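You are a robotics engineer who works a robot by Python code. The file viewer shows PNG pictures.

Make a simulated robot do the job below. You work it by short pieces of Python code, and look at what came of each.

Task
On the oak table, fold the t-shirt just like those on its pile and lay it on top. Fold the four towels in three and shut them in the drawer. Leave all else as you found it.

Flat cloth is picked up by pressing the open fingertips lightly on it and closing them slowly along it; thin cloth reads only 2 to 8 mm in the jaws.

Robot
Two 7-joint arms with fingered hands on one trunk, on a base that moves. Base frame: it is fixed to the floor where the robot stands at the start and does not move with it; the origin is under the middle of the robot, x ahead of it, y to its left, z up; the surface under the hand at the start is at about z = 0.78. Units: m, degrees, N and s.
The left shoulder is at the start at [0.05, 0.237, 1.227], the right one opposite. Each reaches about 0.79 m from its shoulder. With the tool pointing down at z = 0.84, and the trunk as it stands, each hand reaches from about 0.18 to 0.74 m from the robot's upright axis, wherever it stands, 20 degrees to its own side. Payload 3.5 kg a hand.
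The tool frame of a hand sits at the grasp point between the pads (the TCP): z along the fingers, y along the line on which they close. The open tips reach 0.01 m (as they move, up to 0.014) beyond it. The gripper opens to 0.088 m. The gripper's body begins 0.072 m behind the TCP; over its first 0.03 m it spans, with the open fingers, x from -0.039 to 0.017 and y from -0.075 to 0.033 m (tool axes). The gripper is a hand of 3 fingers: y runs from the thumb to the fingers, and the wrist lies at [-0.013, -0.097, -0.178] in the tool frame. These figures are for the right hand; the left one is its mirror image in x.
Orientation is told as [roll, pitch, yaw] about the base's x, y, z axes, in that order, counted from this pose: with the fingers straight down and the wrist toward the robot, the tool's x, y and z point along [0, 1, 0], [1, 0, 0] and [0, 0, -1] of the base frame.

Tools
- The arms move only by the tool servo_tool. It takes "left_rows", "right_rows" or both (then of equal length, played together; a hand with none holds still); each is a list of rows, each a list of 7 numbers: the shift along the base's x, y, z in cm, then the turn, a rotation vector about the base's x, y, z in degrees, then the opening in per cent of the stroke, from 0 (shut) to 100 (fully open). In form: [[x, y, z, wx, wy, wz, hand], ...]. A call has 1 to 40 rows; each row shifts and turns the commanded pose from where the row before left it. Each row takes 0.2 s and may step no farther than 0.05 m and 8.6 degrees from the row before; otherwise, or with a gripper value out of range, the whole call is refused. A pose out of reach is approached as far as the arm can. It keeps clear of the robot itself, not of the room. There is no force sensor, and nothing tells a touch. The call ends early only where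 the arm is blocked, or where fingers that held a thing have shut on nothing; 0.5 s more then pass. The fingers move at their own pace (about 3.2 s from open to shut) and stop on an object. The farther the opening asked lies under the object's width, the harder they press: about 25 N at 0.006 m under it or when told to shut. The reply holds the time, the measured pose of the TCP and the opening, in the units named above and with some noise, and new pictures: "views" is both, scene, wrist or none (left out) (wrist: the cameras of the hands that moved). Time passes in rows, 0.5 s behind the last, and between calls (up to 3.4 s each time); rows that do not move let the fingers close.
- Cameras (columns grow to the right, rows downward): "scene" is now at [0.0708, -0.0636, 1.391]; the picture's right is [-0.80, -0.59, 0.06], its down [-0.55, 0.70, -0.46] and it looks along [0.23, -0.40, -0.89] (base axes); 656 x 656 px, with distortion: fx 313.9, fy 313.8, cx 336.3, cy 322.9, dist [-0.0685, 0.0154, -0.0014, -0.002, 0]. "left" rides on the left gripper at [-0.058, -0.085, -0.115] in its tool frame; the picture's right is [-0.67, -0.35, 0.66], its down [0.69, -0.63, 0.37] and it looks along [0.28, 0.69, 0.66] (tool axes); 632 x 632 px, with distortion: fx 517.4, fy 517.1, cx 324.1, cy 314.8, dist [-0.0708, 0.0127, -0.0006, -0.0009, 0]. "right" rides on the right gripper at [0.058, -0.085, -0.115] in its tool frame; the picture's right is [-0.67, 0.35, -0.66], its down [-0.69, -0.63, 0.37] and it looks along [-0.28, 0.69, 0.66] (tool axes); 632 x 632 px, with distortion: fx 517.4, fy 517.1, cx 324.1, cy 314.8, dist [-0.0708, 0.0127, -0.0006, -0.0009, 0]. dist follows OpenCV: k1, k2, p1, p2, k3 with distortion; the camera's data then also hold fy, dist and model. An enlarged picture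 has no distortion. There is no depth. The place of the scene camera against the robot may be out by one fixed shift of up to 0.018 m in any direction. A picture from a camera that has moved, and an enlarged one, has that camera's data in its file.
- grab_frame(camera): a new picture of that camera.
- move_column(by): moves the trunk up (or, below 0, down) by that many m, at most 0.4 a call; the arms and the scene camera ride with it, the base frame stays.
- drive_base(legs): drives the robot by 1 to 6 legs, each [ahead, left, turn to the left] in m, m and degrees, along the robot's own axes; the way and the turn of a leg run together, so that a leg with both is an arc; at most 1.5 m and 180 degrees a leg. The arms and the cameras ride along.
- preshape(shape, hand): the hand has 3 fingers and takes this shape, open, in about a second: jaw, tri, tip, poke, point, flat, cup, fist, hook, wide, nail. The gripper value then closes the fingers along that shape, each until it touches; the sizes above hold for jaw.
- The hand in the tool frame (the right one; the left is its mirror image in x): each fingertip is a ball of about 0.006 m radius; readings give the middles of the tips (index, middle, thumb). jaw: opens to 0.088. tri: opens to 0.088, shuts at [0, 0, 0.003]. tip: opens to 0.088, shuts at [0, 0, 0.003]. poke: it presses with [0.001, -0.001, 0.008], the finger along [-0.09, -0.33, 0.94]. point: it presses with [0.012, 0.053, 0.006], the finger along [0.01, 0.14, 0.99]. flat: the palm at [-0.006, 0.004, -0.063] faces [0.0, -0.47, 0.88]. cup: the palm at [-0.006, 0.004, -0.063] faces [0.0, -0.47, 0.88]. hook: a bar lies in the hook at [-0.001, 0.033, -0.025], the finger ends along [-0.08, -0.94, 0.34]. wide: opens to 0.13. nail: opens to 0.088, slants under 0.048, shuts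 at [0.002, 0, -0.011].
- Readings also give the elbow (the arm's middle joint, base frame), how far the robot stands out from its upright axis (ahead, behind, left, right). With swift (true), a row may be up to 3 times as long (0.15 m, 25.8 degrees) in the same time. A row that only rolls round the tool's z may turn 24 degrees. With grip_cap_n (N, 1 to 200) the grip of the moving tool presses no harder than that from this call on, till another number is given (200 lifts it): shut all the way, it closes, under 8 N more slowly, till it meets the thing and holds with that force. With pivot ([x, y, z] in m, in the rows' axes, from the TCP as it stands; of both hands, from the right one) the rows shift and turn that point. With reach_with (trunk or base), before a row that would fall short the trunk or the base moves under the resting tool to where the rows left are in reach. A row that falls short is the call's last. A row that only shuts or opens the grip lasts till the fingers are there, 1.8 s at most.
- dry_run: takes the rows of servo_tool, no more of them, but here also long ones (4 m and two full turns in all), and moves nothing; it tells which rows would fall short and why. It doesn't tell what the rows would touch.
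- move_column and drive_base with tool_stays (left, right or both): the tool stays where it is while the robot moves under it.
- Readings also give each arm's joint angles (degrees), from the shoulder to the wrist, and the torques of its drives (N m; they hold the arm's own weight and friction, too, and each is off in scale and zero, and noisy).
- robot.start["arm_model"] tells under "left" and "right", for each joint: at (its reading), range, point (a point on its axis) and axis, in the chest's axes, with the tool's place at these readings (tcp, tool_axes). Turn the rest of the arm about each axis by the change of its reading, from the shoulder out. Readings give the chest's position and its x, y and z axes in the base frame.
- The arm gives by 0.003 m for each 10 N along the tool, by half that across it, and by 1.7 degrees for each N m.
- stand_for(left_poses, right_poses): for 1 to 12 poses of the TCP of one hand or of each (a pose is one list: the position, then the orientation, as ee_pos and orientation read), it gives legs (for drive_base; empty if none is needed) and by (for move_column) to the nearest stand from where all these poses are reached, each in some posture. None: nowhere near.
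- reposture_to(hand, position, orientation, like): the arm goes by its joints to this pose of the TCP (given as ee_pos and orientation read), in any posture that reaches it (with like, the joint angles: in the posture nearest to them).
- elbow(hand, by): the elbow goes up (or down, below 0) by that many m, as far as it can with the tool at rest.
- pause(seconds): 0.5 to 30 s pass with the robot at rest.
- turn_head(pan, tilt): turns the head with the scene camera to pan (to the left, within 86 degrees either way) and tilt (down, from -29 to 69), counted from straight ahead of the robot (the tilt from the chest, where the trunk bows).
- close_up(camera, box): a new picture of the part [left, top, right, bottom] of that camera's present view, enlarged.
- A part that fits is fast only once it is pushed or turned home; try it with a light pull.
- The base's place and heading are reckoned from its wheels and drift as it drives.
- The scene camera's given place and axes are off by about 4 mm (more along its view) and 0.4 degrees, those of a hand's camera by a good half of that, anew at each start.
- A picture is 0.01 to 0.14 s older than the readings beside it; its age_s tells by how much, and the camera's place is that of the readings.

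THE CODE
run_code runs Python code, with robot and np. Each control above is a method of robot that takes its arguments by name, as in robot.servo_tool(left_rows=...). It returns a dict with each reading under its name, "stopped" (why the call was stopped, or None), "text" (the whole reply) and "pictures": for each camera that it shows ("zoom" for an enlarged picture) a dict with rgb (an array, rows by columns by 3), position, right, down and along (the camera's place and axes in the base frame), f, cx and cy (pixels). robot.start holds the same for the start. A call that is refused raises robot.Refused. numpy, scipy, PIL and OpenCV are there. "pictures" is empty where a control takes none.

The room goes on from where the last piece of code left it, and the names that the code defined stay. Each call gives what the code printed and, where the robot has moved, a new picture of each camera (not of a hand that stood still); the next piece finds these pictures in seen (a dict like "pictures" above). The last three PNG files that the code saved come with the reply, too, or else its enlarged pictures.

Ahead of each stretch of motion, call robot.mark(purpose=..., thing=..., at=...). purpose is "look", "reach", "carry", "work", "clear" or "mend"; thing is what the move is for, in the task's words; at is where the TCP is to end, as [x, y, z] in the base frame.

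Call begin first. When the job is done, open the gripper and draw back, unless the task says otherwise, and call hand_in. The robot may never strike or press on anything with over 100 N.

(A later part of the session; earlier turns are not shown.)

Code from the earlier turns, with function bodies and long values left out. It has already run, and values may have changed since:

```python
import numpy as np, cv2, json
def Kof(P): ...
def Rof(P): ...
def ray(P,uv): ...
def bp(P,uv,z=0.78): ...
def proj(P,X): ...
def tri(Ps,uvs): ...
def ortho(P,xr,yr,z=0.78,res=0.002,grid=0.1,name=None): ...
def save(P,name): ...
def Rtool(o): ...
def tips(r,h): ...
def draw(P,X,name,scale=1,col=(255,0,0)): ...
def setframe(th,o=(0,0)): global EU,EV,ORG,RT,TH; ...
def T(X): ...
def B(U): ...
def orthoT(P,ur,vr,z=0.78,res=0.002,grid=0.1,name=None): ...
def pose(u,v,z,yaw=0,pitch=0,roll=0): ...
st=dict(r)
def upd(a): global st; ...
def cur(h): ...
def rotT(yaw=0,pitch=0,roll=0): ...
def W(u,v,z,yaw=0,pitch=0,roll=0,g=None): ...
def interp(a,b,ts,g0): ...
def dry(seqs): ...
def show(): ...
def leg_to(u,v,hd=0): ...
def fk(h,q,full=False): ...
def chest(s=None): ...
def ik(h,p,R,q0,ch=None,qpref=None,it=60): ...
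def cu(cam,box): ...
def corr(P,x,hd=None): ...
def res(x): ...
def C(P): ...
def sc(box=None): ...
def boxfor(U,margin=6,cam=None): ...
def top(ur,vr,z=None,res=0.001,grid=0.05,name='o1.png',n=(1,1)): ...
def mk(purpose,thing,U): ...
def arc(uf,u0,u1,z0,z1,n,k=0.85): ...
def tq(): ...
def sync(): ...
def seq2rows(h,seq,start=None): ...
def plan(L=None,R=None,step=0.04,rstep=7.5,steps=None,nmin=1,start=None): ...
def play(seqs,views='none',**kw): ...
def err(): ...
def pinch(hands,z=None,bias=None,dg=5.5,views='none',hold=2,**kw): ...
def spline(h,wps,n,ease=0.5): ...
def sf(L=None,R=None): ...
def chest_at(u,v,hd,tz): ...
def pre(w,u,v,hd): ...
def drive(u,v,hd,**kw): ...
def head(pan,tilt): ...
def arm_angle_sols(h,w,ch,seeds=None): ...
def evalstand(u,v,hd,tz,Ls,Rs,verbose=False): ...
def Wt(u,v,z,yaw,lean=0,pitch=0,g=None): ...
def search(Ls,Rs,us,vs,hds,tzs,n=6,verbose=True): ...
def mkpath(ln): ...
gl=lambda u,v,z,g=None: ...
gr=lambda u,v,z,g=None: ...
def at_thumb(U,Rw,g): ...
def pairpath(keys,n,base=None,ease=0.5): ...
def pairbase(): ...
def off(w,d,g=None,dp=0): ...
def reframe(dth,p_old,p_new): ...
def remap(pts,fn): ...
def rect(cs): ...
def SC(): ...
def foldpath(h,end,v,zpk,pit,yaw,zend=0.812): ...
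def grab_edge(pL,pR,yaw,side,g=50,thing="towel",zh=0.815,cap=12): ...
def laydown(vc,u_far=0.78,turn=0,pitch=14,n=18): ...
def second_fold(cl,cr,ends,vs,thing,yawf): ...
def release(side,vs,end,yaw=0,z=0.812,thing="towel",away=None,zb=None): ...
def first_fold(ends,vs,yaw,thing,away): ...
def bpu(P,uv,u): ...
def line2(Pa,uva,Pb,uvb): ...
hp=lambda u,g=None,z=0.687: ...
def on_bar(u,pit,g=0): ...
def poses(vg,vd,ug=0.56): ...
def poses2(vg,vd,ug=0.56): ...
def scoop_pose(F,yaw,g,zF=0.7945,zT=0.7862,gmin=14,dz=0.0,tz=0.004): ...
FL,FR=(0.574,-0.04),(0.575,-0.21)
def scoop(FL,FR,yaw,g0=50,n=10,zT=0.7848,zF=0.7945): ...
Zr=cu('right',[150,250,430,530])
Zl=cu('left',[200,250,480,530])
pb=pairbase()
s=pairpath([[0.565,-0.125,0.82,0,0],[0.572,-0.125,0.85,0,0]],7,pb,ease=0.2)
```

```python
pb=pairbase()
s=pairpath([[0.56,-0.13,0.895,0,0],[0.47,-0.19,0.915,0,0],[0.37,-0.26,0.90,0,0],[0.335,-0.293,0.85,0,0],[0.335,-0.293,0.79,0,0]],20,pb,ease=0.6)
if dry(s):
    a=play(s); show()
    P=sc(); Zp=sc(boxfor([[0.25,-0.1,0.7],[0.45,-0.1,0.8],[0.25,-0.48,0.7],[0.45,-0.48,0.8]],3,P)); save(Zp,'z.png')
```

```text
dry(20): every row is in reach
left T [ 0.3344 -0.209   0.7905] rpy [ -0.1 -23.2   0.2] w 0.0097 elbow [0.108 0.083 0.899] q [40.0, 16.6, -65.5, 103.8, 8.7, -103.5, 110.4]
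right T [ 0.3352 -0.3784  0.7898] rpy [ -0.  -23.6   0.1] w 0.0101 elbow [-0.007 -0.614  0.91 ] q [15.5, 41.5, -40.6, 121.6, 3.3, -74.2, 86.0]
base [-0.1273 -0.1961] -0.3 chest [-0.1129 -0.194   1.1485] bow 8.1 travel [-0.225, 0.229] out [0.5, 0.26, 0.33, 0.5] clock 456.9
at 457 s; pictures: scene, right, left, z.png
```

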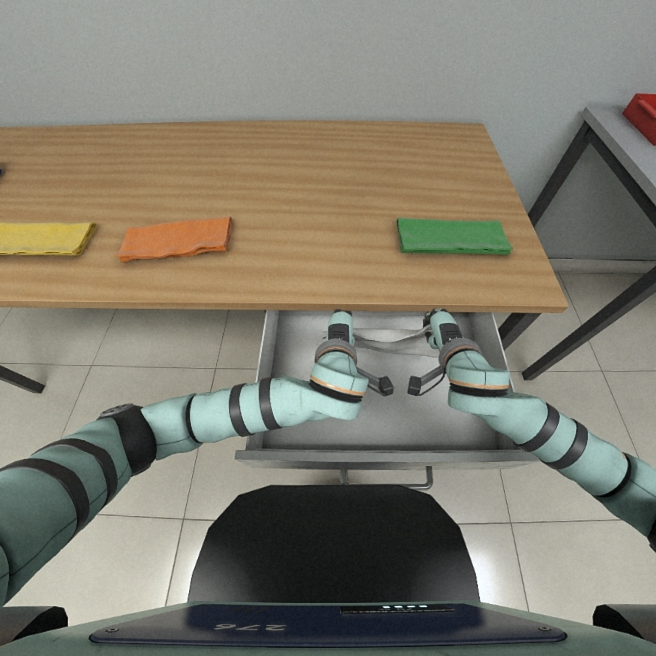

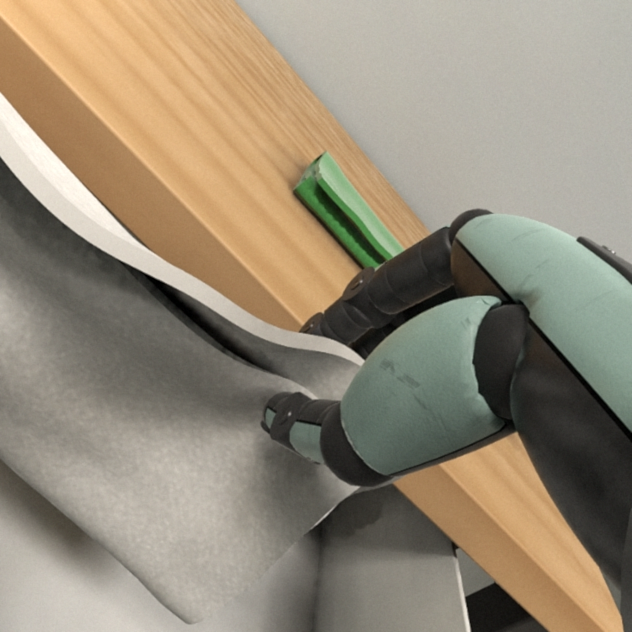

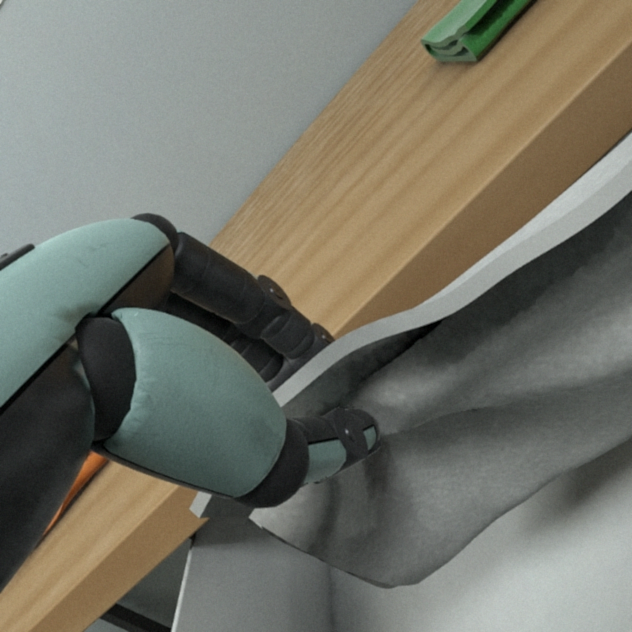

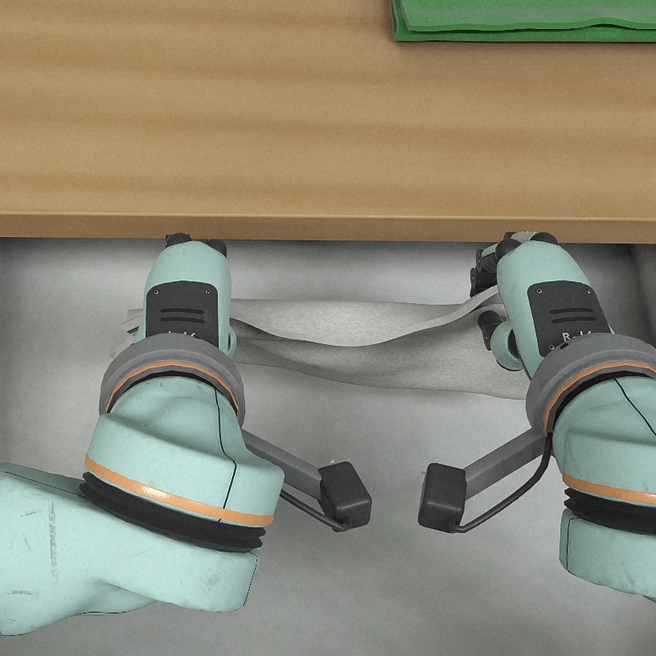

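```python
R_,L_=seen['right'],seen['left']
X,e=tri([R_,Zp],[(193,622),(522,399)]); print(T(X),e)
for P_,uv in((R_,(193,622)),(L_,(395,586)),(L_,(632,437)),(R_,(0,465))):
    print([T(bp(P_,uv,z))[0].round(3).tolist() for z in(0.70,0.69,0.68)])
def lay_path(uf,vc,zf,keys,n,half=0.089,ease=0.4,yaw=0):
    """keys: [du,dz,pitch] against the final place (uf,zf)"""
    s={}
    for h,sg in(('left',1),('right',-1)):
        s[h]=spline(h,[[uf+k[0],vc+sg*half,zf+k[1],yaw,k[2]] for k in keys],n,ease)
    return s
keys=[[0.09,0.10,-23],[0.076,0.068,-21],[0.042,0.04,-15],[0.014,0.016,-8],[0,0,-3]]
s=lay_path(0.282,-0.293,0.657,keys,18)
dry(s)
for h in s:
    q=st[h+'_joint angles']
    for w in s[h]: q,e,er,pts=ik(h,w[0],w[1],q)
    print(h,q.round(),T(pts).round(3)[[3,5]])
```

```text
[ 0.323  -0.4175  0.7012] [0.0021603954321653307, 0.002160395432165305]
[[0.326, -0.417, 0.7], [0.333, -0.423, 0.69], [0.34, -0.429, 0.68]]
[[0.354, -0.146, 0.7], [0.363, -0.138, 0.69], [0.372, -0.131, 0.68]]
[[0.344, -0.26, 0.7], [0.352, -0.259, 0.69], [0.36, -0.259, 0.68]]
[[0.332, -0.329, 0.7], [0.34, -0.33, 0.69], [0.347, -0.33, 0.68]]
dry(18): every row is in reach
left [ 37.  15. -70.  88.  18. -90. 109.] [[ 0.09   0.077  0.886]
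 [ 0.176 -0.191  0.83 ]]
right [ 15.  39. -48. 105.  14. -69.  83.] [[-0.009 -0.602  0.902]
 [ 0.176 -0.395  0.83 ]]
at 458 s; pictures: scene
```

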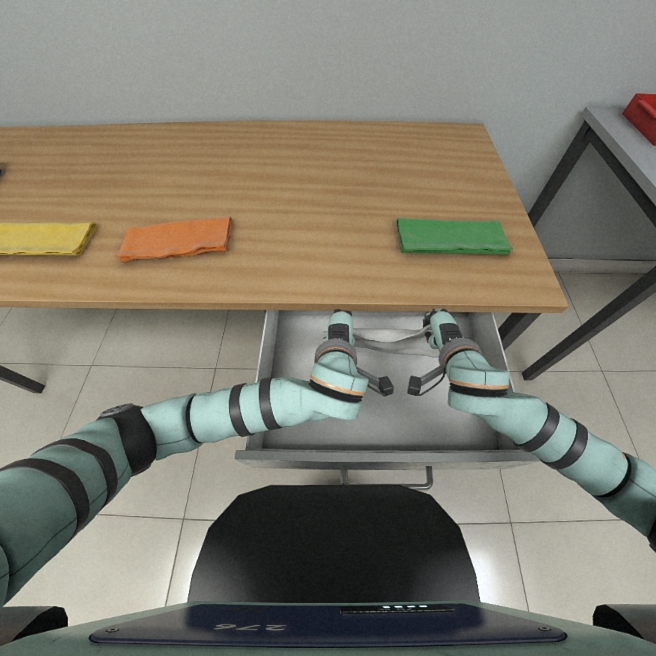

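```python
keys=[[0.098,0.092,-23],[0.085,0.069,-22],[0.052,0.049,-16],[0.02,0.023,-9],[0,0,-3]]
s=lay_path(0.275,-0.293,0.657,keys,18)
if dry(s):
    mk("carry","white towel",[0.275,-0.382,0.657])
    a=play(s); show()
    P=sc(); Zp=sc(boxfor([[0.2,-0.1,0.65],[0.45,-0.1,0.7],[0.2,-0.48,0.65],[0.45,-0.48,0.7]],3,P)); save(Zp,'z.png')
```

```text
dry(18): every row is in reach
left T [ 0.2753 -0.2055  0.6581] rpy [-0.1 -3.  -0.1] w 0.0081 elbow [0.083 0.078 0.883] q [35.3, 14.7, -69.6, 89.9, 17.2, -91.4, 109.3]
right T [ 0.2758 -0.3816  0.6577] rpy [ 0.3 -3.4  0.2] w 0.0088 elbow [-0.015 -0.606  0.902] q [14.6, 40.0, -48.3, 107.2, 12.8, -69.1, 84.9]
base [-0.1273 -0.1961] -0.3 chest [-0.113  -0.194   1.1483] bow 8.1 travel [-0.225, 0.229] out [0.45, 0.26, 0.33, 0.49] clock 462.1
at 463 s; pictures: scene, right, left, z.png
```

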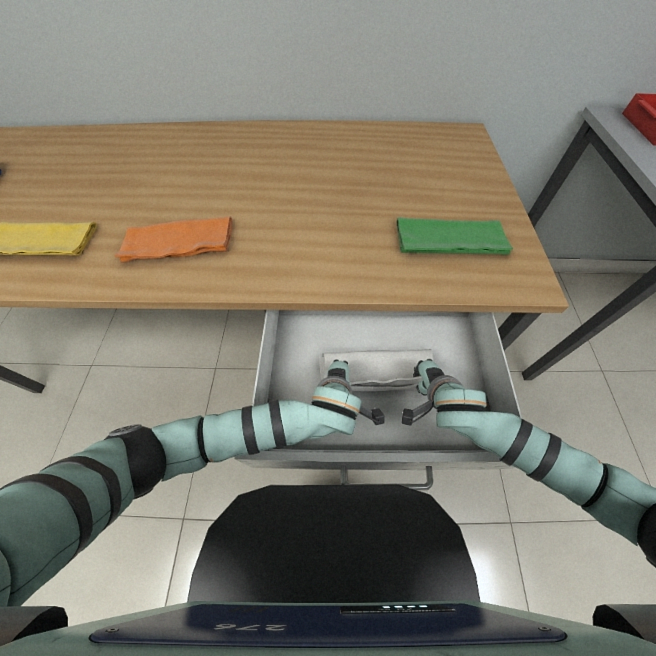

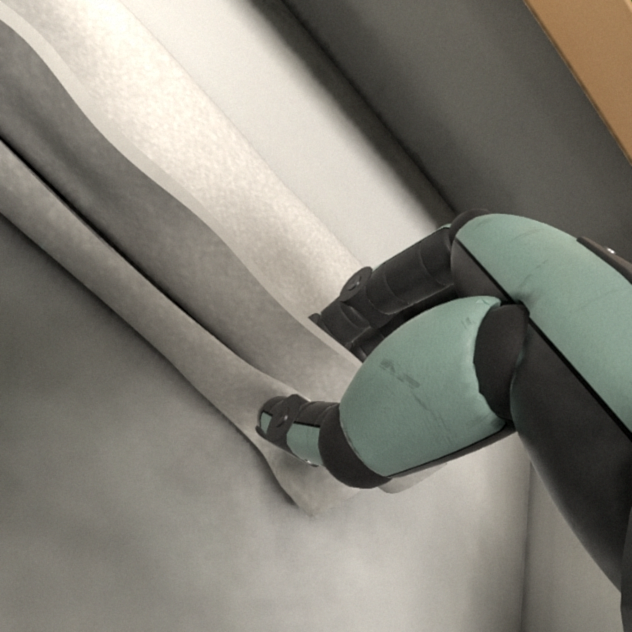

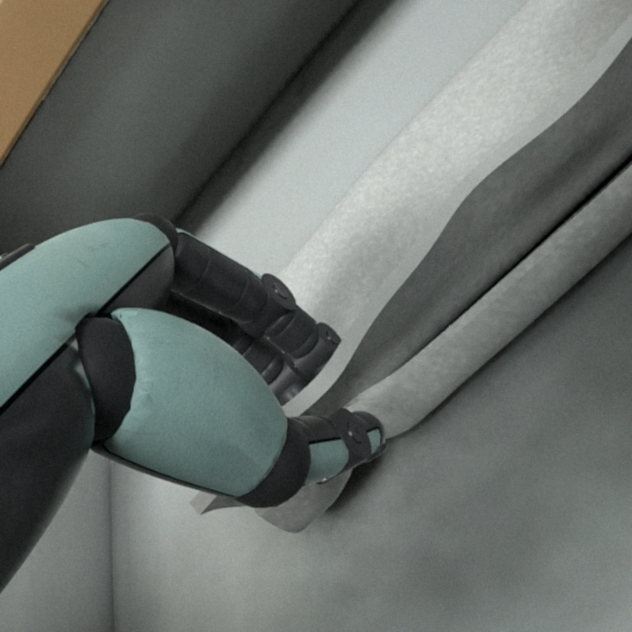

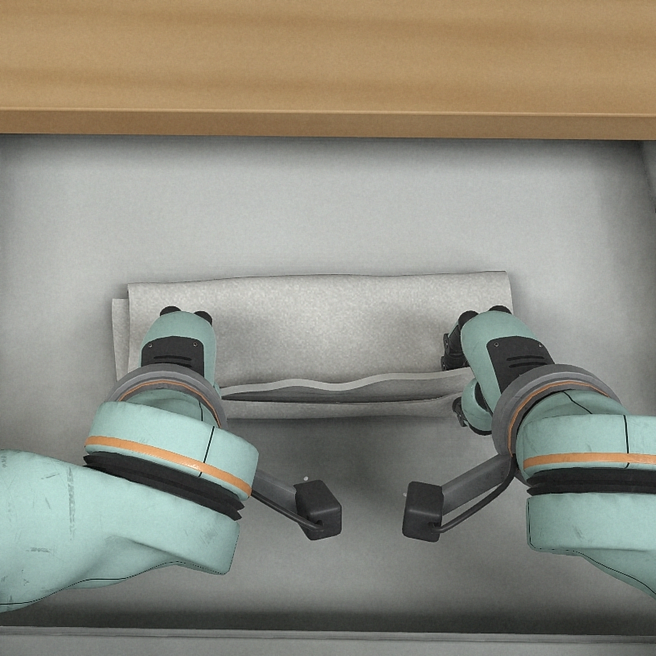

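```python
def let_go(uf,vc,zf,half=0.089,up=None,thing="towel"):
    w={}
    for h,sg in(('left',1),('right',-1)):
        v=vc+sg*half
        w[h]=[W(uf-0.002,v,zf,0,-3,g=14),W(uf-0.016,v,zf+0.002,0,-3,g=44),W(uf-0.032,v,zf+0.009,0,-2,g=46),W(uf-0.044,v,zf+0.02,0,0,g=48),W(uf-0.035,v,zf+0.06,0,-2,g=50)]+[W(u_,vc_+sg*0.085,z_,0,p_,g=50) for u_,vc_,z_,p_ in up]
    s=plan(L=w['left'],R=w['right'],steps=[0.004,0.003,0.008,0.01,0.025]+[0.04]*len(up))
    if dry(s):
        mk("clear",thing,T(w['right'][-1][0])); play(s); return True
let_go(0.275,-0.293,0.657,up=[(0.30,-0.293,0.82,-8),(0.40,-0.29,0.875,-10)],thing="white towel"); show()
P=sc(); Zp=sc(boxfor([[0.2,-0.1,0.65],[0.45,-0.1,0.7],[0.2,-0.48,0.65],[0.45,-0.48,0.7]],3,P)); save(Zp,'z.png')
```

```text
dry(19): every row is in reach
left T [ 0.4008 -0.2051  0.8748] rpy [ 0.1 -9.8  0.2] w 0.0429 elbow [0.16  0.054 0.94 ] q [51.2, 13.0, -45.5, 99.8, 37.5, -113.2, 96.5]
right T [ 0.4001 -0.3749  0.8738] rpy [-0.1 -9.9  0.2] w 0.0438 elbow [ 0.095 -0.596  0.947] q [35.8, 40.2, -30.8, 117.0, 45.6, -98.0, 79.8]
base [-0.1273 -0.1961] -0.3 chest [-0.112  -0.194   1.1482] bow 8.2 travel [-0.225, 0.229] out [0.58, 0.26, 0.32, 0.48] clock 471.3
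at 471 s; pictures: scene, right, left, z.png
```

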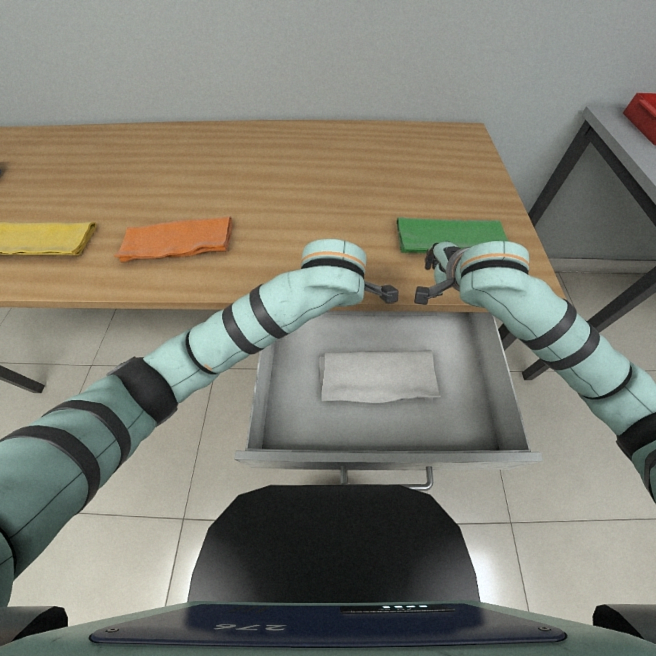

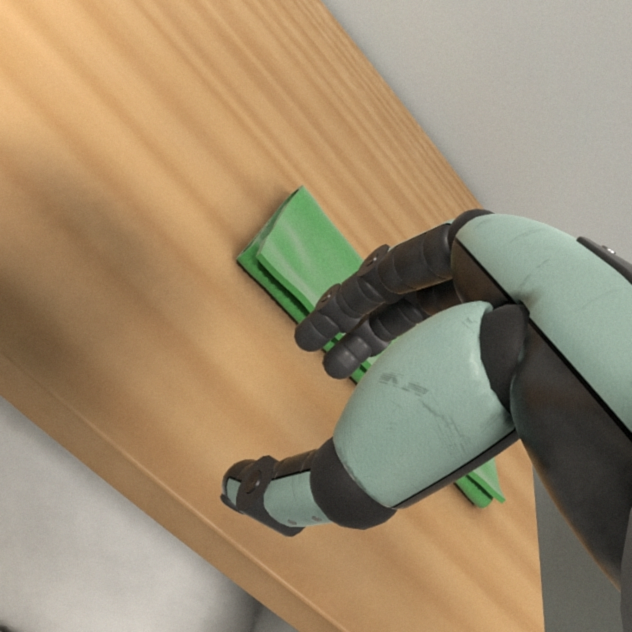

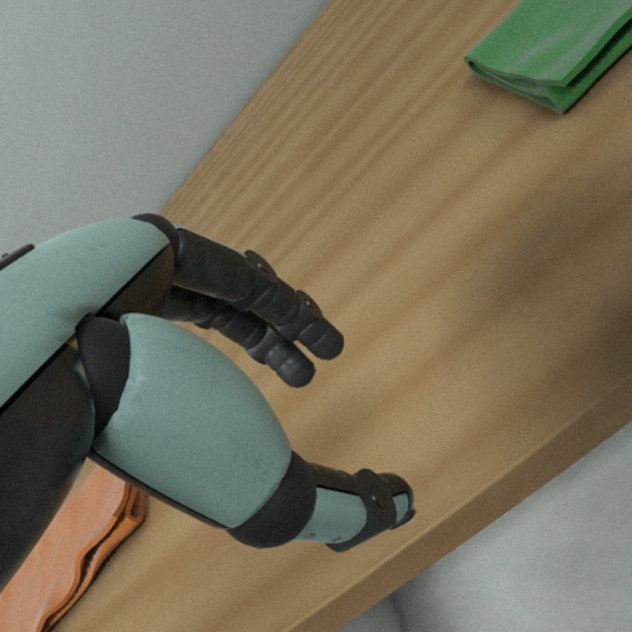

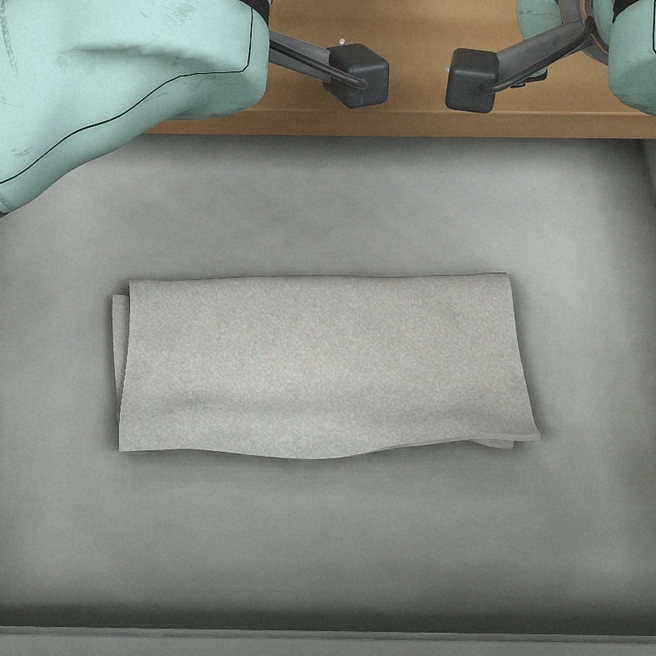

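```python
print('white in drawer',T(bp(Zp,[(130,281),(508,274),(120,451),(540,438),(315,459)],0.655)).round(3).tolist())
R_,L_=seen['right'],seen['left']
X,e=tri([R_,L_],[(237,261),(563,113)]); print('green near-left roll',T(X),e)
X,e=tri([R_,L_],[(302,186),(465,58)]); print('green far-left',T(X),e)
print(T(bp(R_,[(483,507),(505,500)],0.787)))
Ls,Rs=poses(-0.48,-0.293,0.575)
o=search(Ls,Rs,[-0.125],[-0.33,-0.36,-0.39,-0.42],[0],[-0.068])
```

```text
white in drawer [[0.356, -0.169, 0.655], [0.36, -0.424, 0.655], [0.24, -0.165, 0.655], [0.248, -0.426, 0.655], [0.235, -0.286, 0.655]]
green near-left roll [ 0.5445 -0.3462  0.7893] [0.0005398798293220685, 0.0005398798293221866]
green far-left [ 0.6379 -0.3466  0.8084] [0.0003388652100492455, 0.0003388652100490974]
[[ 0.5482 -0.6023  0.787 ]
 [ 0.5761 -0.634   0.787 ]]
[(29, -0.125, -0.42, 0, -0.068), (24, -0.125, -0.39, 0, -0.068), (1, -0.125, -0.36, 0, -0.068), (-1, -0.125, -0.33, 0, -0.068)]
left [ 0.57 -0.39  0.79] [ 74.  12. -72.  43.  32. -52.  88.] elbow [ 0.22 -0.21  1.03] 33
left [ 0.57 -0.39  0.92] [ 81.  25. -68.  67.  41. -71.  94.] elbow [ 0.24 -0.16  1.08] 48
left [ 0.36 -0.21  0.78] [ 15.  43. -38. 117.   1. -65.  85.] elbow [-0.    0.01  0.92] 29
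left [ 0.31 -0.21  0.66] [ 13.  39. -43. 102.   7. -60.  80.] elbow [-0.01 -0.01  0.9 ] 44
right [ 0.57 -0.56  0.79] [ 65.  31. -66.  60.  32. -49.  81.] elbow [ 0.21 -0.73  1.02] 50
right [ 0.57 -0.56  0.92] [ 72.  42. -63.  79.  42. -64.  86.] elbow [ 0.22 -0.78  1.08] 65
right [ 0.36 -0.38  0.78] [  55.   16.  -79.   94.   19. -105.  128.] elbow [ 0.17 -0.67  0.95] 39
right [ 0.31 -0.38  0.66] [ 49.  11. -83.  79.  21. -88. 123.] elbow [ 0.14 -0.66  0.92] 34
at 471 s; pictures: none, as the robot has not moved
```

```python
mk("reach","green towel",[0.42,-0.57,0.875])
a=drive(-0.11,-0.395,0); show()
P=sc(); Zp=sc(boxfor([[0.5,-0.3,0.78],[0.7,-0.3,0.8],[0.5,-0.65,0.78],[0.7,-0.65,0.8]],3,P)); save(Zp,'z.png')
```

```text
left T [ 0.4186 -0.4039  0.8748] rpy [ 0.3 -9.8  0.4] w 0.0429 elbow [ 0.176 -0.139  0.939] q [51.0, 13.3, -45.3, 100.3, 37.6, -113.1, 96.4]
right T [ 0.4185 -0.574   0.8728] rpy [ 0.2 -9.9  0.5] w 0.0438 elbow [ 0.115 -0.791  0.947] q [36.0, 39.9, -31.0, 117.1, 45.6, -98.5, 80.0]
base [-0.1109 -0.3858] 0.2 chest [-0.0937 -0.3992  1.1481] bow 8.2 travel [-0.225, 0.229] out [0.58, 0.26, 0.31, 0.48] clock 472.7
at 473 s; pictures: scene, right, left, z.png
```

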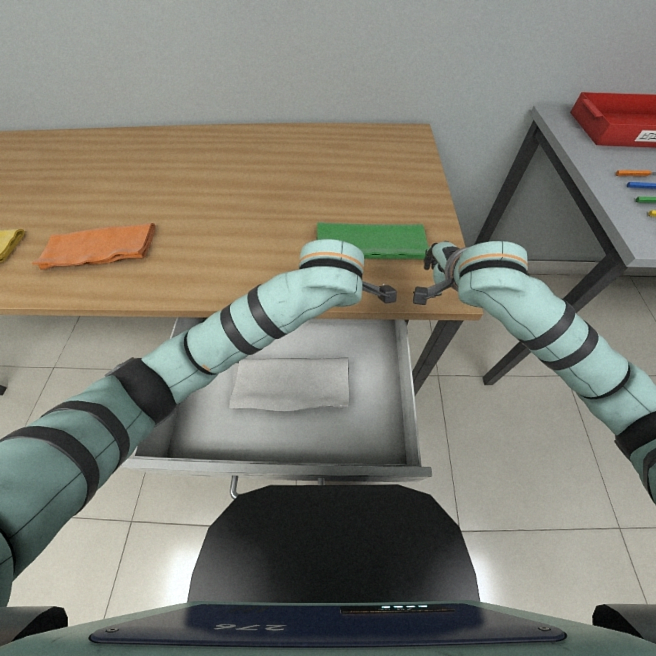

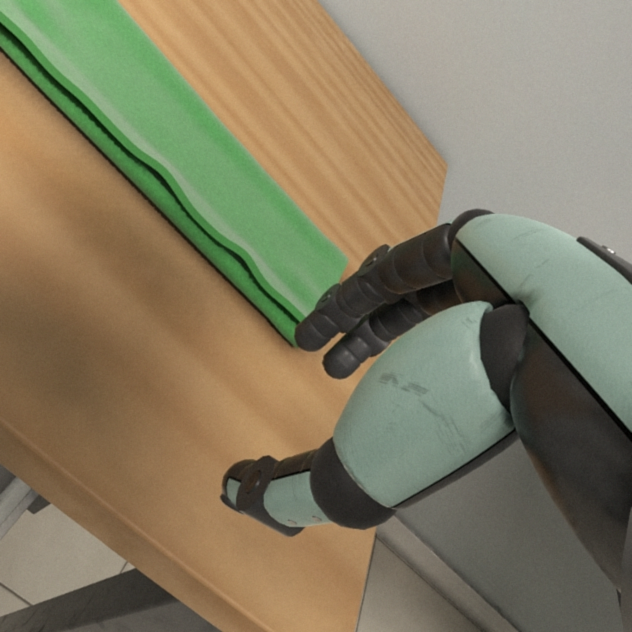

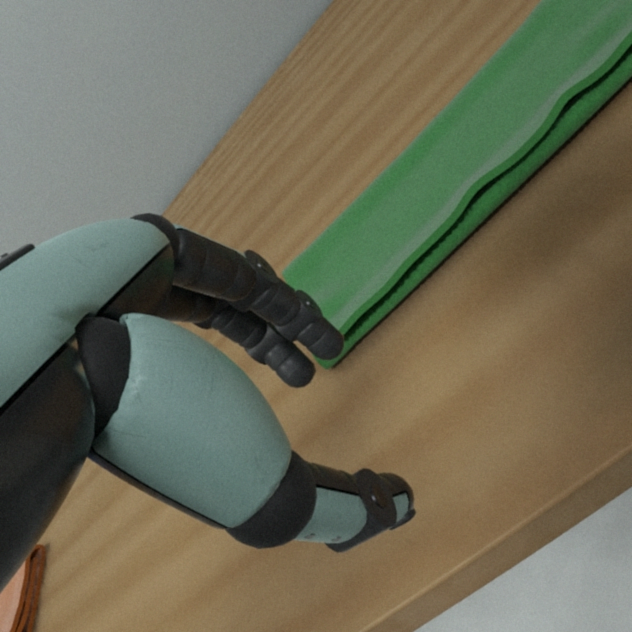

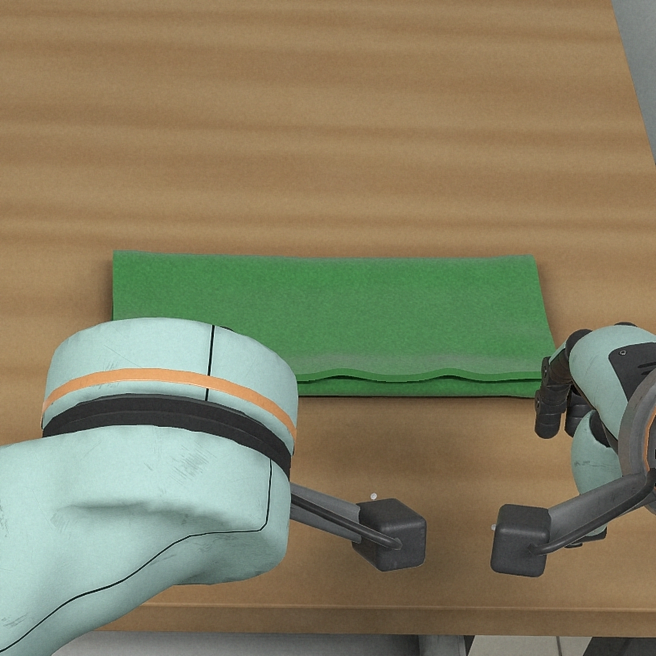

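```python
a=robot.grab_frame(camera='right'); R_=a['pictures']['right']; print([k for k in a])
upd(a); show()
L_=robot.grab_frame(camera='left')['pictures']['left']
print(T(R_['position']),T(seen['right']['position']))
for z in (0.782,0.787):
    print(z,'R',T(bp(R_,[(295,347),(240,293),(160,212),(80,130),(0,52)],z)).round(3)[:,:2].tolist())
    print(z,'L',T(bp(L_,[(331,368),(400,304),(480,226),(560,150),(630,82)],z)).round(3)[:,:2].tolist())
print('flap R',T(bp(R_,[(297,322),(245,262),(165,182),(80,100)],0.797)).round(3)[:,:2].tolist())
print('flap L',T(bp(L_,[(347,335),(400,282),(480,190),(570,102)],0.797)).round(3)[:,:2].tolist())
print('table edge',T(bp(R_,[(0,420),(150,535),(275,630)],0.78)).round(3).tolist(), T(bp(L_,[(365,630),(632,445)],0.78)).round(3).tolist())
P=sc(); Zp=sc(boxfor([[0.2,-0.1,0.65],[0.45,-0.1,0.7],[0.2,-0.48,0.65],[0.45,-0.48,0.7]],3,P)); save(Zp,'z.png')
```

```text
['stopped', 'text', 'taken', 'pictures']
left T [ 0.4186 -0.4039  0.8748] rpy [ 0.3 -9.8  0.4] w 0.0429 elbow [ 0.176 -0.139  0.939] q [51.0, 13.3, -45.3, 100.3, 37.6, -113.1, 96.4]
right T [ 0.4185 -0.574   0.8728] rpy [ 0.2 -9.9  0.5] w 0.0438 elbow [ 0.115 -0.791  0.947] q [36.0, 39.9, -31.0, 117.1, 45.6, -98.5, 80.0]
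base [-0.1109 -0.3858] 0.2 chest [-0.0937 -0.3992  1.1481] bow 8.2 travel [-0.225, 0.229] out [0.58, 0.26, 0.31, 0.48] clock 472.7
[ 0.3147 -0.5169  0.9719] [ 0.3147 -0.5169  0.9719]
0.782 R [[0.552, -0.605], [0.552, -0.558], [0.554, -0.495], [0.555, -0.435], [0.555, -0.382]]
0.782 L [[0.554, -0.348], [0.551, -0.408], [0.551, -0.471], [0.549, -0.528], [0.549, -0.575]]
0.787 R [[0.546, -0.603], [0.546, -0.557], [0.547, -0.495], [0.549, -0.438], [0.548, -0.385]]
0.787 L [[0.548, -0.351], [0.545, -0.41], [0.545, -0.471], [0.543, -0.526], [0.542, -0.572]]
flap R [[0.551, -0.593], [0.557, -0.547], [0.556, -0.486], [0.554, -0.428]]
flap L [[0.547, -0.375], [0.547, -0.419], [0.555, -0.485], [0.553, -0.547]]
table edge [[0.409, -0.515, 0.78], [0.409, -0.584, 0.78], [0.407, -0.654, 0.78]] [[0.409, -0.317, 0.78], [0.406, -0.452, 0.78]]
at 473 s; pictures: z.png
```

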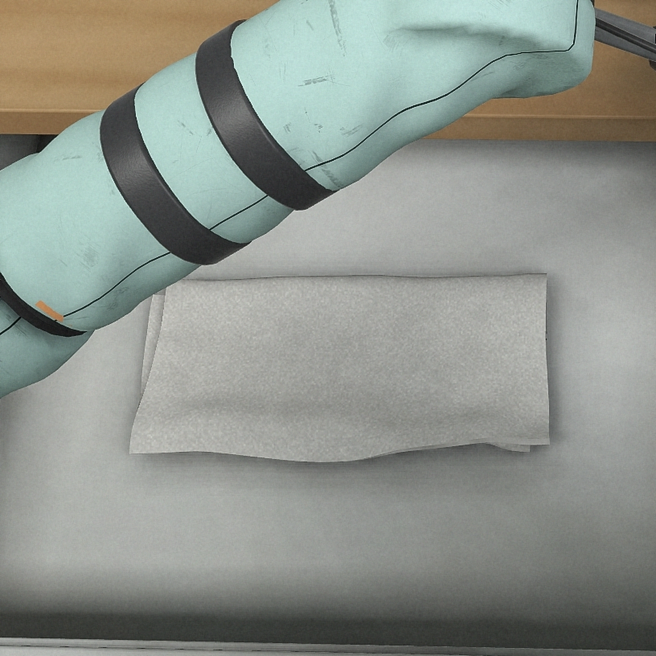

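```python
print('white in drawer',T(bp(Zp,[(166,280),(546,274),(130,453),(549,444),(320,462)],0.655)).round(3).tolist())
def take(FL,FR,yaw,thing,target):
    s=plan(L=[scoop_pose(FL,yaw,50,dz=0.03),scoop_pose(FL,yaw,50,zT=0.7855)],R=[scoop_pose(FR,yaw,50,dz=0.03),scoop_pose(FR,yaw,50,zT=0.7855)],steps=[0.035,0.009])
    if not dry(s): return False
    mk("reach",thing,T(s['right'][-1][0])); a=play(s,grip_cap_n=12)
    if a.get('stopped'): return False
    scoop(FL,FR,yaw)
    if min(st['left_width'],st['right_width'])<0.007: return False
    pb=pairbase(); c=pb[3]
    s=pairpath([[c[0]+0.003,c[1],0.82,0,0],[c[0]+0.008,c[1],0.85,0,0]],7,pb,ease=0.2)
    mk("carry",thing,target); play(s); return True
print(take((0.582,-0.392),(0.584,-0.562),0,"green towel",[0.272,-0.383,0.675])); show()
```

```text
white in drawer [[0.358, -0.168, 0.655], [0.361, -0.424, 0.655], [0.241, -0.165, 0.655], [0.246, -0.424, 0.655], [0.235, -0.283, 0.655]]
dry(9): every row is in reach
widths 0.0143 0.0121
[[0.5794, -0.3939, 0.7963], [0.5809, -0.3809, 0.7961], [0.5634, -0.3897, 0.7905]]
[[0.581, -0.5534, 0.7958], [0.5822, -0.5677, 0.7969], [0.5659, -0.5563, 0.7919]]
True
left T [ 0.577  -0.3883  0.8515] rpy [ -0.1 -23.3  -0.3] w 0.0128 elbow [ 0.22  -0.162  0.997] q [65.3, 13.2, -52.3, 62.1, 16.3, -67.4, 87.5]
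right T [ 0.5786 -0.5587  0.851 ] rpy [ -0.2 -23.4   0.2] w 0.0079 elbow [ 0.176 -0.73   0.965] q [49.6, 30.4, -35.9, 78.7, 20.3, -60.1, 67.4]
base [-0.1109 -0.3858] 0.2 chest [-0.0934 -0.3909  1.1481] bow 8.3 travel [-0.225, 0.229] out [0.72, 0.26, 0.31, 0.42] clock 480.4
at 481 s; pictures: scene, right, left
```

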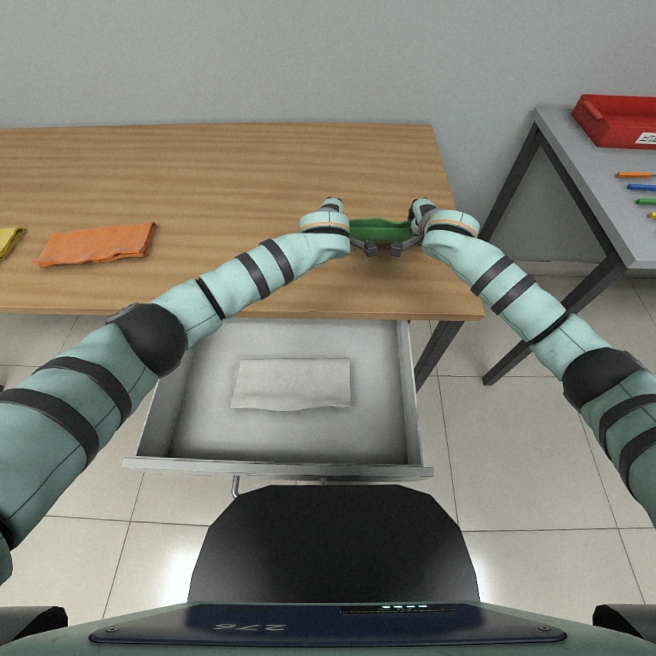

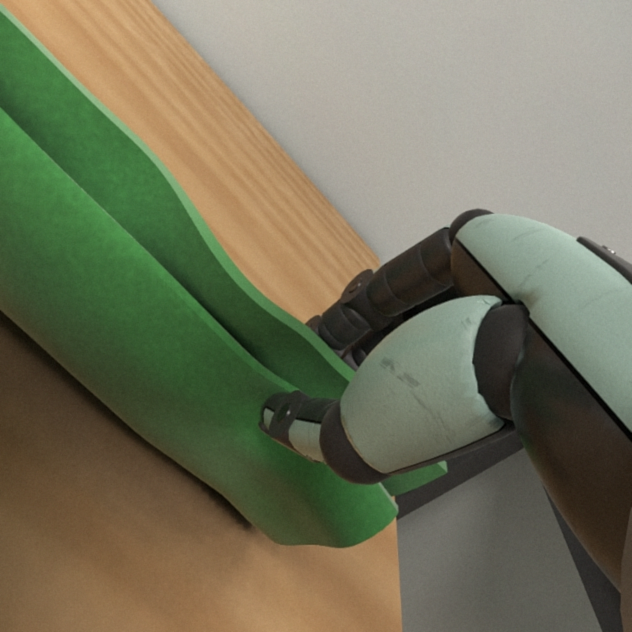

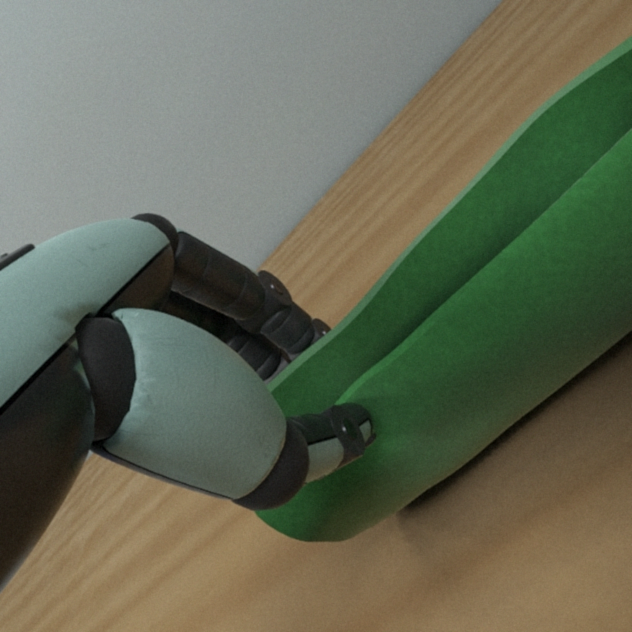

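```python
sync()
pb=pairbase()
s=pairpath([[0.565,-0.468,0.895,0,0],[0.48,-0.41,0.915,0,0],[0.385,-0.33,0.90,0,0],[0.365,-0.295,0.85,0,0],[0.37,-0.295,0.79,0,0]],19,pb,ease=0.6)
if dry(s):
    a=play(s); show()
    P=sc(); Zp=sc(boxfor([[0.2,-0.1,0.65],[0.45,-0.1,0.8],[0.2,-0.48,0.65],[0.45,-0.48,0.8]],3,P)); save(Zp,'z.png')
```

```text
dry(19): every row is in reach
left T [ 0.3696 -0.209   0.7896] rpy [ -0.2 -23.3  -0.2] w 0.0128 elbow [0.051 0.044 0.935] q [24.3, 46.4, -48.6, 119.1, 6.4, -76.4, 95.3]
right T [ 0.3714 -0.38    0.7903] rpy [ -0.3 -23.4   0.2] w 0.0079 elbow [ 0.1   -0.656  0.882] q [34.2, 13.1, -56.6, 101.4, 1.2, -95.0, 97.8]
base [-0.1109 -0.3858] 0.2 chest [-0.0951 -0.3893  1.1481] bow 8.2 travel [-0.225, 0.229] out [0.51, 0.26, 0.51, 0.32] clock 485.7
at 486 s; pictures: scene, right, left, z.png
```

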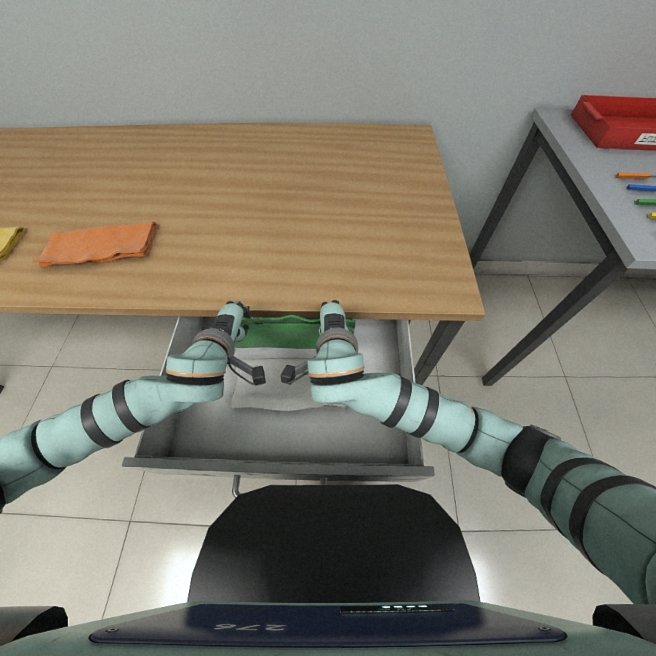

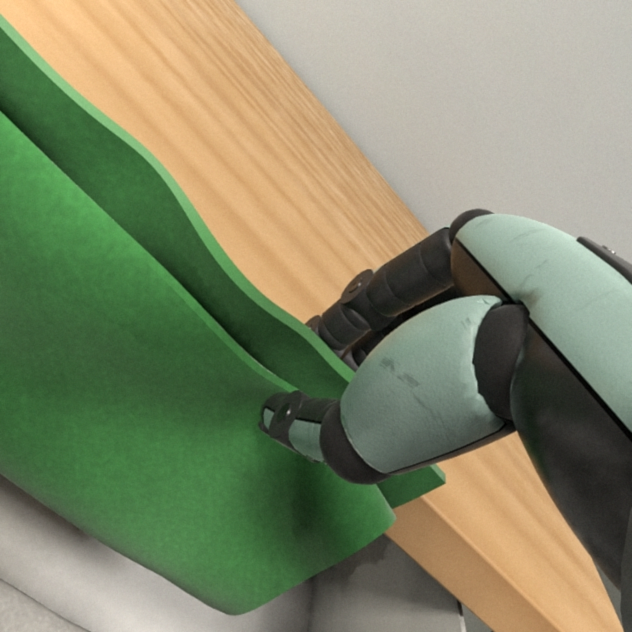

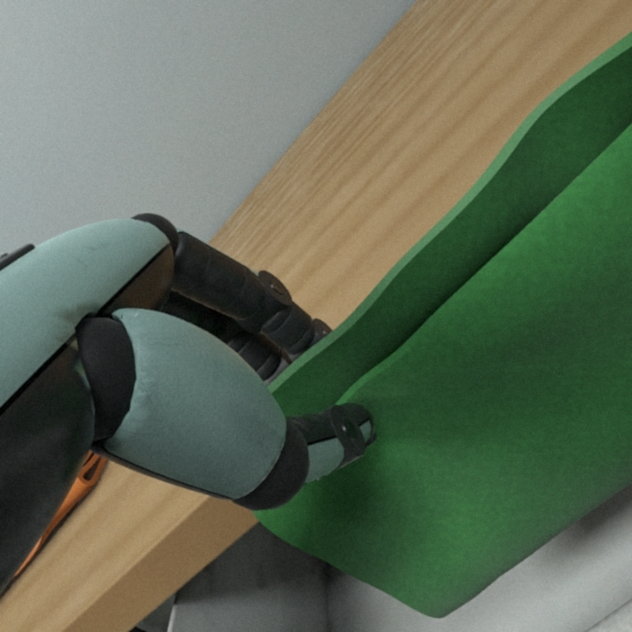

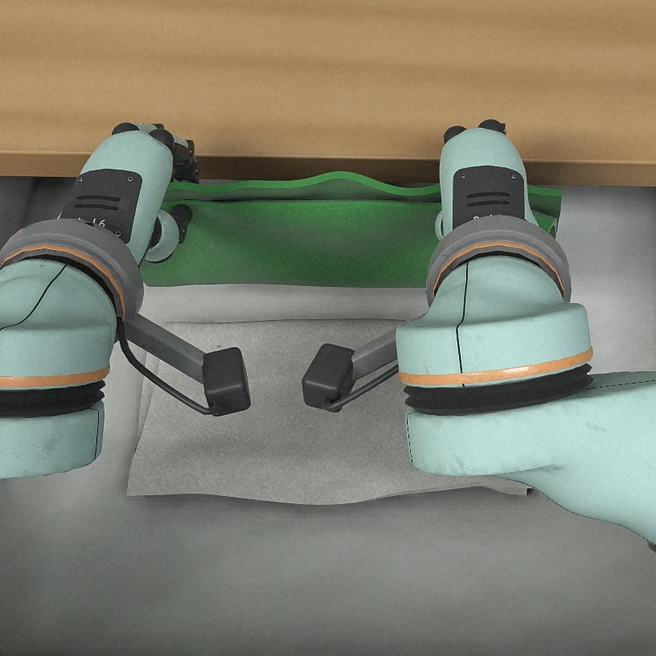

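```python
R_,L_=seen['right'],seen['left']
X,e=tri([L_,Zp],[(438,617),(146,285)]); print(T(X),e)
print(T(bp(R_,(236,614),0.70)))
keys=[[0.096,0.09,-23],[0.083,0.069,-22],[0.052,0.049,-16],[0.02,0.023,-9],[0,0,-3]]
s=lay_path(0.275,-0.295,0.676,keys,17,half=0.0865)
if dry(s):
    a=play(s); show()
    P=sc(); Zp=sc(boxfor([[0.2,-0.1,0.65],[0.45,-0.1,0.7],[0.2,-0.48,0.65],[0.45,-0.48,0.7]],3,P)); save(Zp,'z.png')
```

```text
[ 0.3599 -0.1684  0.7061] [0.00033754272406773174, 0.00033754272406761986]
[[ 0.3753 -0.4377  0.7   ]]
dry(17): every row is in reach
left T [ 0.2751 -0.2089  0.6758] rpy [-0.3 -3.3  0.2] w 0.0117 elbow [0.017 0.04  0.918] q [17.8, 44.6, -54.9, 113.6, 14.7, -75.9, 94.6]
right T [ 0.2753 -0.3814  0.6773] rpy [-0.4 -3.3 -0. ] w 0.0075 elbow [ 0.047 -0.655  0.859] q [24.4, 11.4, -59.8, 96.5, 9.7, -94.4, 98.1]
base [-0.1109 -0.3858] 0.2 chest [-0.0957 -0.3892  1.1481] bow 8.1 travel [-0.225, 0.229] out [0.43, 0.26, 0.5, 0.33] clock 489.7
at 490 s; pictures: scene, right, left, z.png
```

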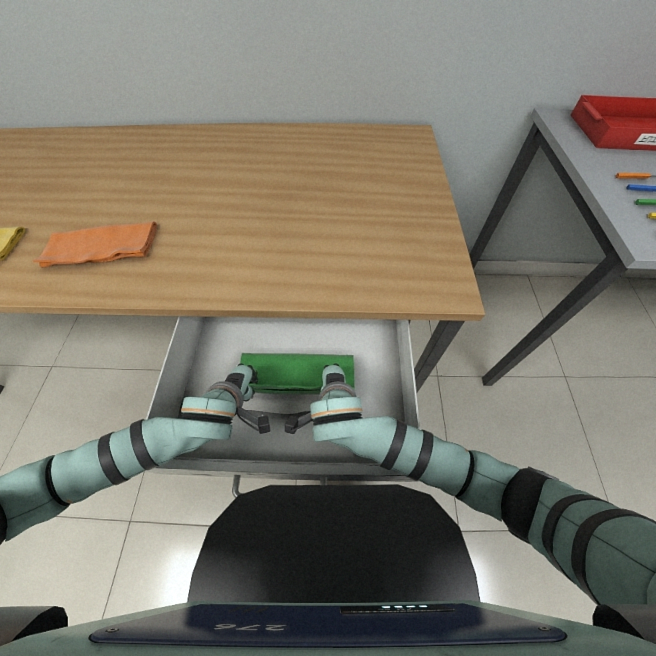

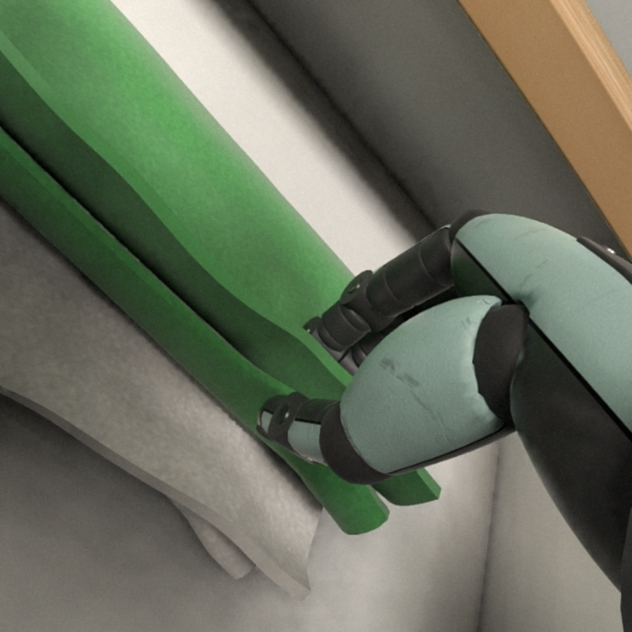

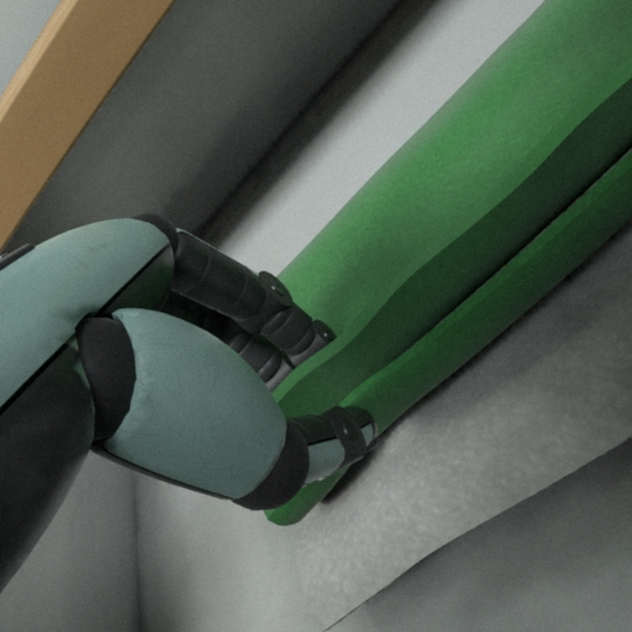

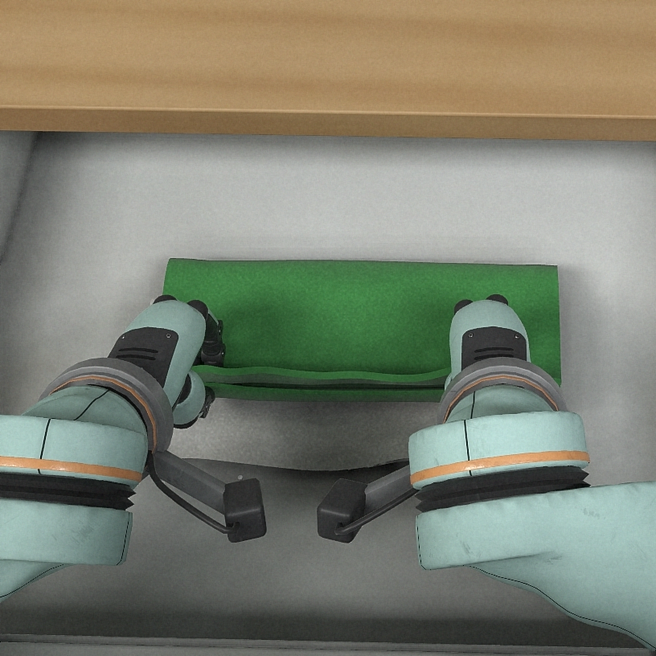

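```python
print('green far',T(bp(Zp,[(170,259),(557,266)],0.675)).round(3).tolist(),'white near',T(bp(Zp,[(330,471)],0.652)).round(3).tolist())
ok=let_go(0.272,-0.295,0.676,half=0.0865,up=[(0.30,-0.305,0.82,-8),(0.41,-0.335,0.875,-10)],thing="green towel"); show()
P=sc(); Zp=sc(boxfor([[0.2,-0.1,0.65],[0.45,-0.1,0.7],[0.2,-0.48,0.65],[0.45,-0.48,0.7]],3,P)); save(Zp,'z.png')
```

```text
green far [[0.362, -0.174, 0.675], [0.357, -0.43, 0.675]] white near [[0.229, -0.288, 0.652]]
dry(21): every row is in reach
left T [ 0.41   -0.25    0.8756] rpy [ -0.1 -10.1   0.2] w 0.0431 elbow [ 0.135 -0.004  0.953] q [41.1, 38.1, -38.6, 117.3, 45.4, -103.4, 89.6]
right T [ 0.41   -0.4197  0.8769] rpy [ -0.3 -10.   -0.2] w 0.0431 elbow [ 0.144 -0.651  0.911] q [42.6, 12.9, -37.4, 107.1, 33.6, -114.0, 86.8]
base [-0.1109 -0.3858] 0.2 chest [-0.0949 -0.3894  1.1482] bow 8.2 travel [-0.225, 0.229] out [0.57, 0.26, 0.46, 0.33] clock 494.6
at 495 s; pictures: scene, right, left, z.png
```

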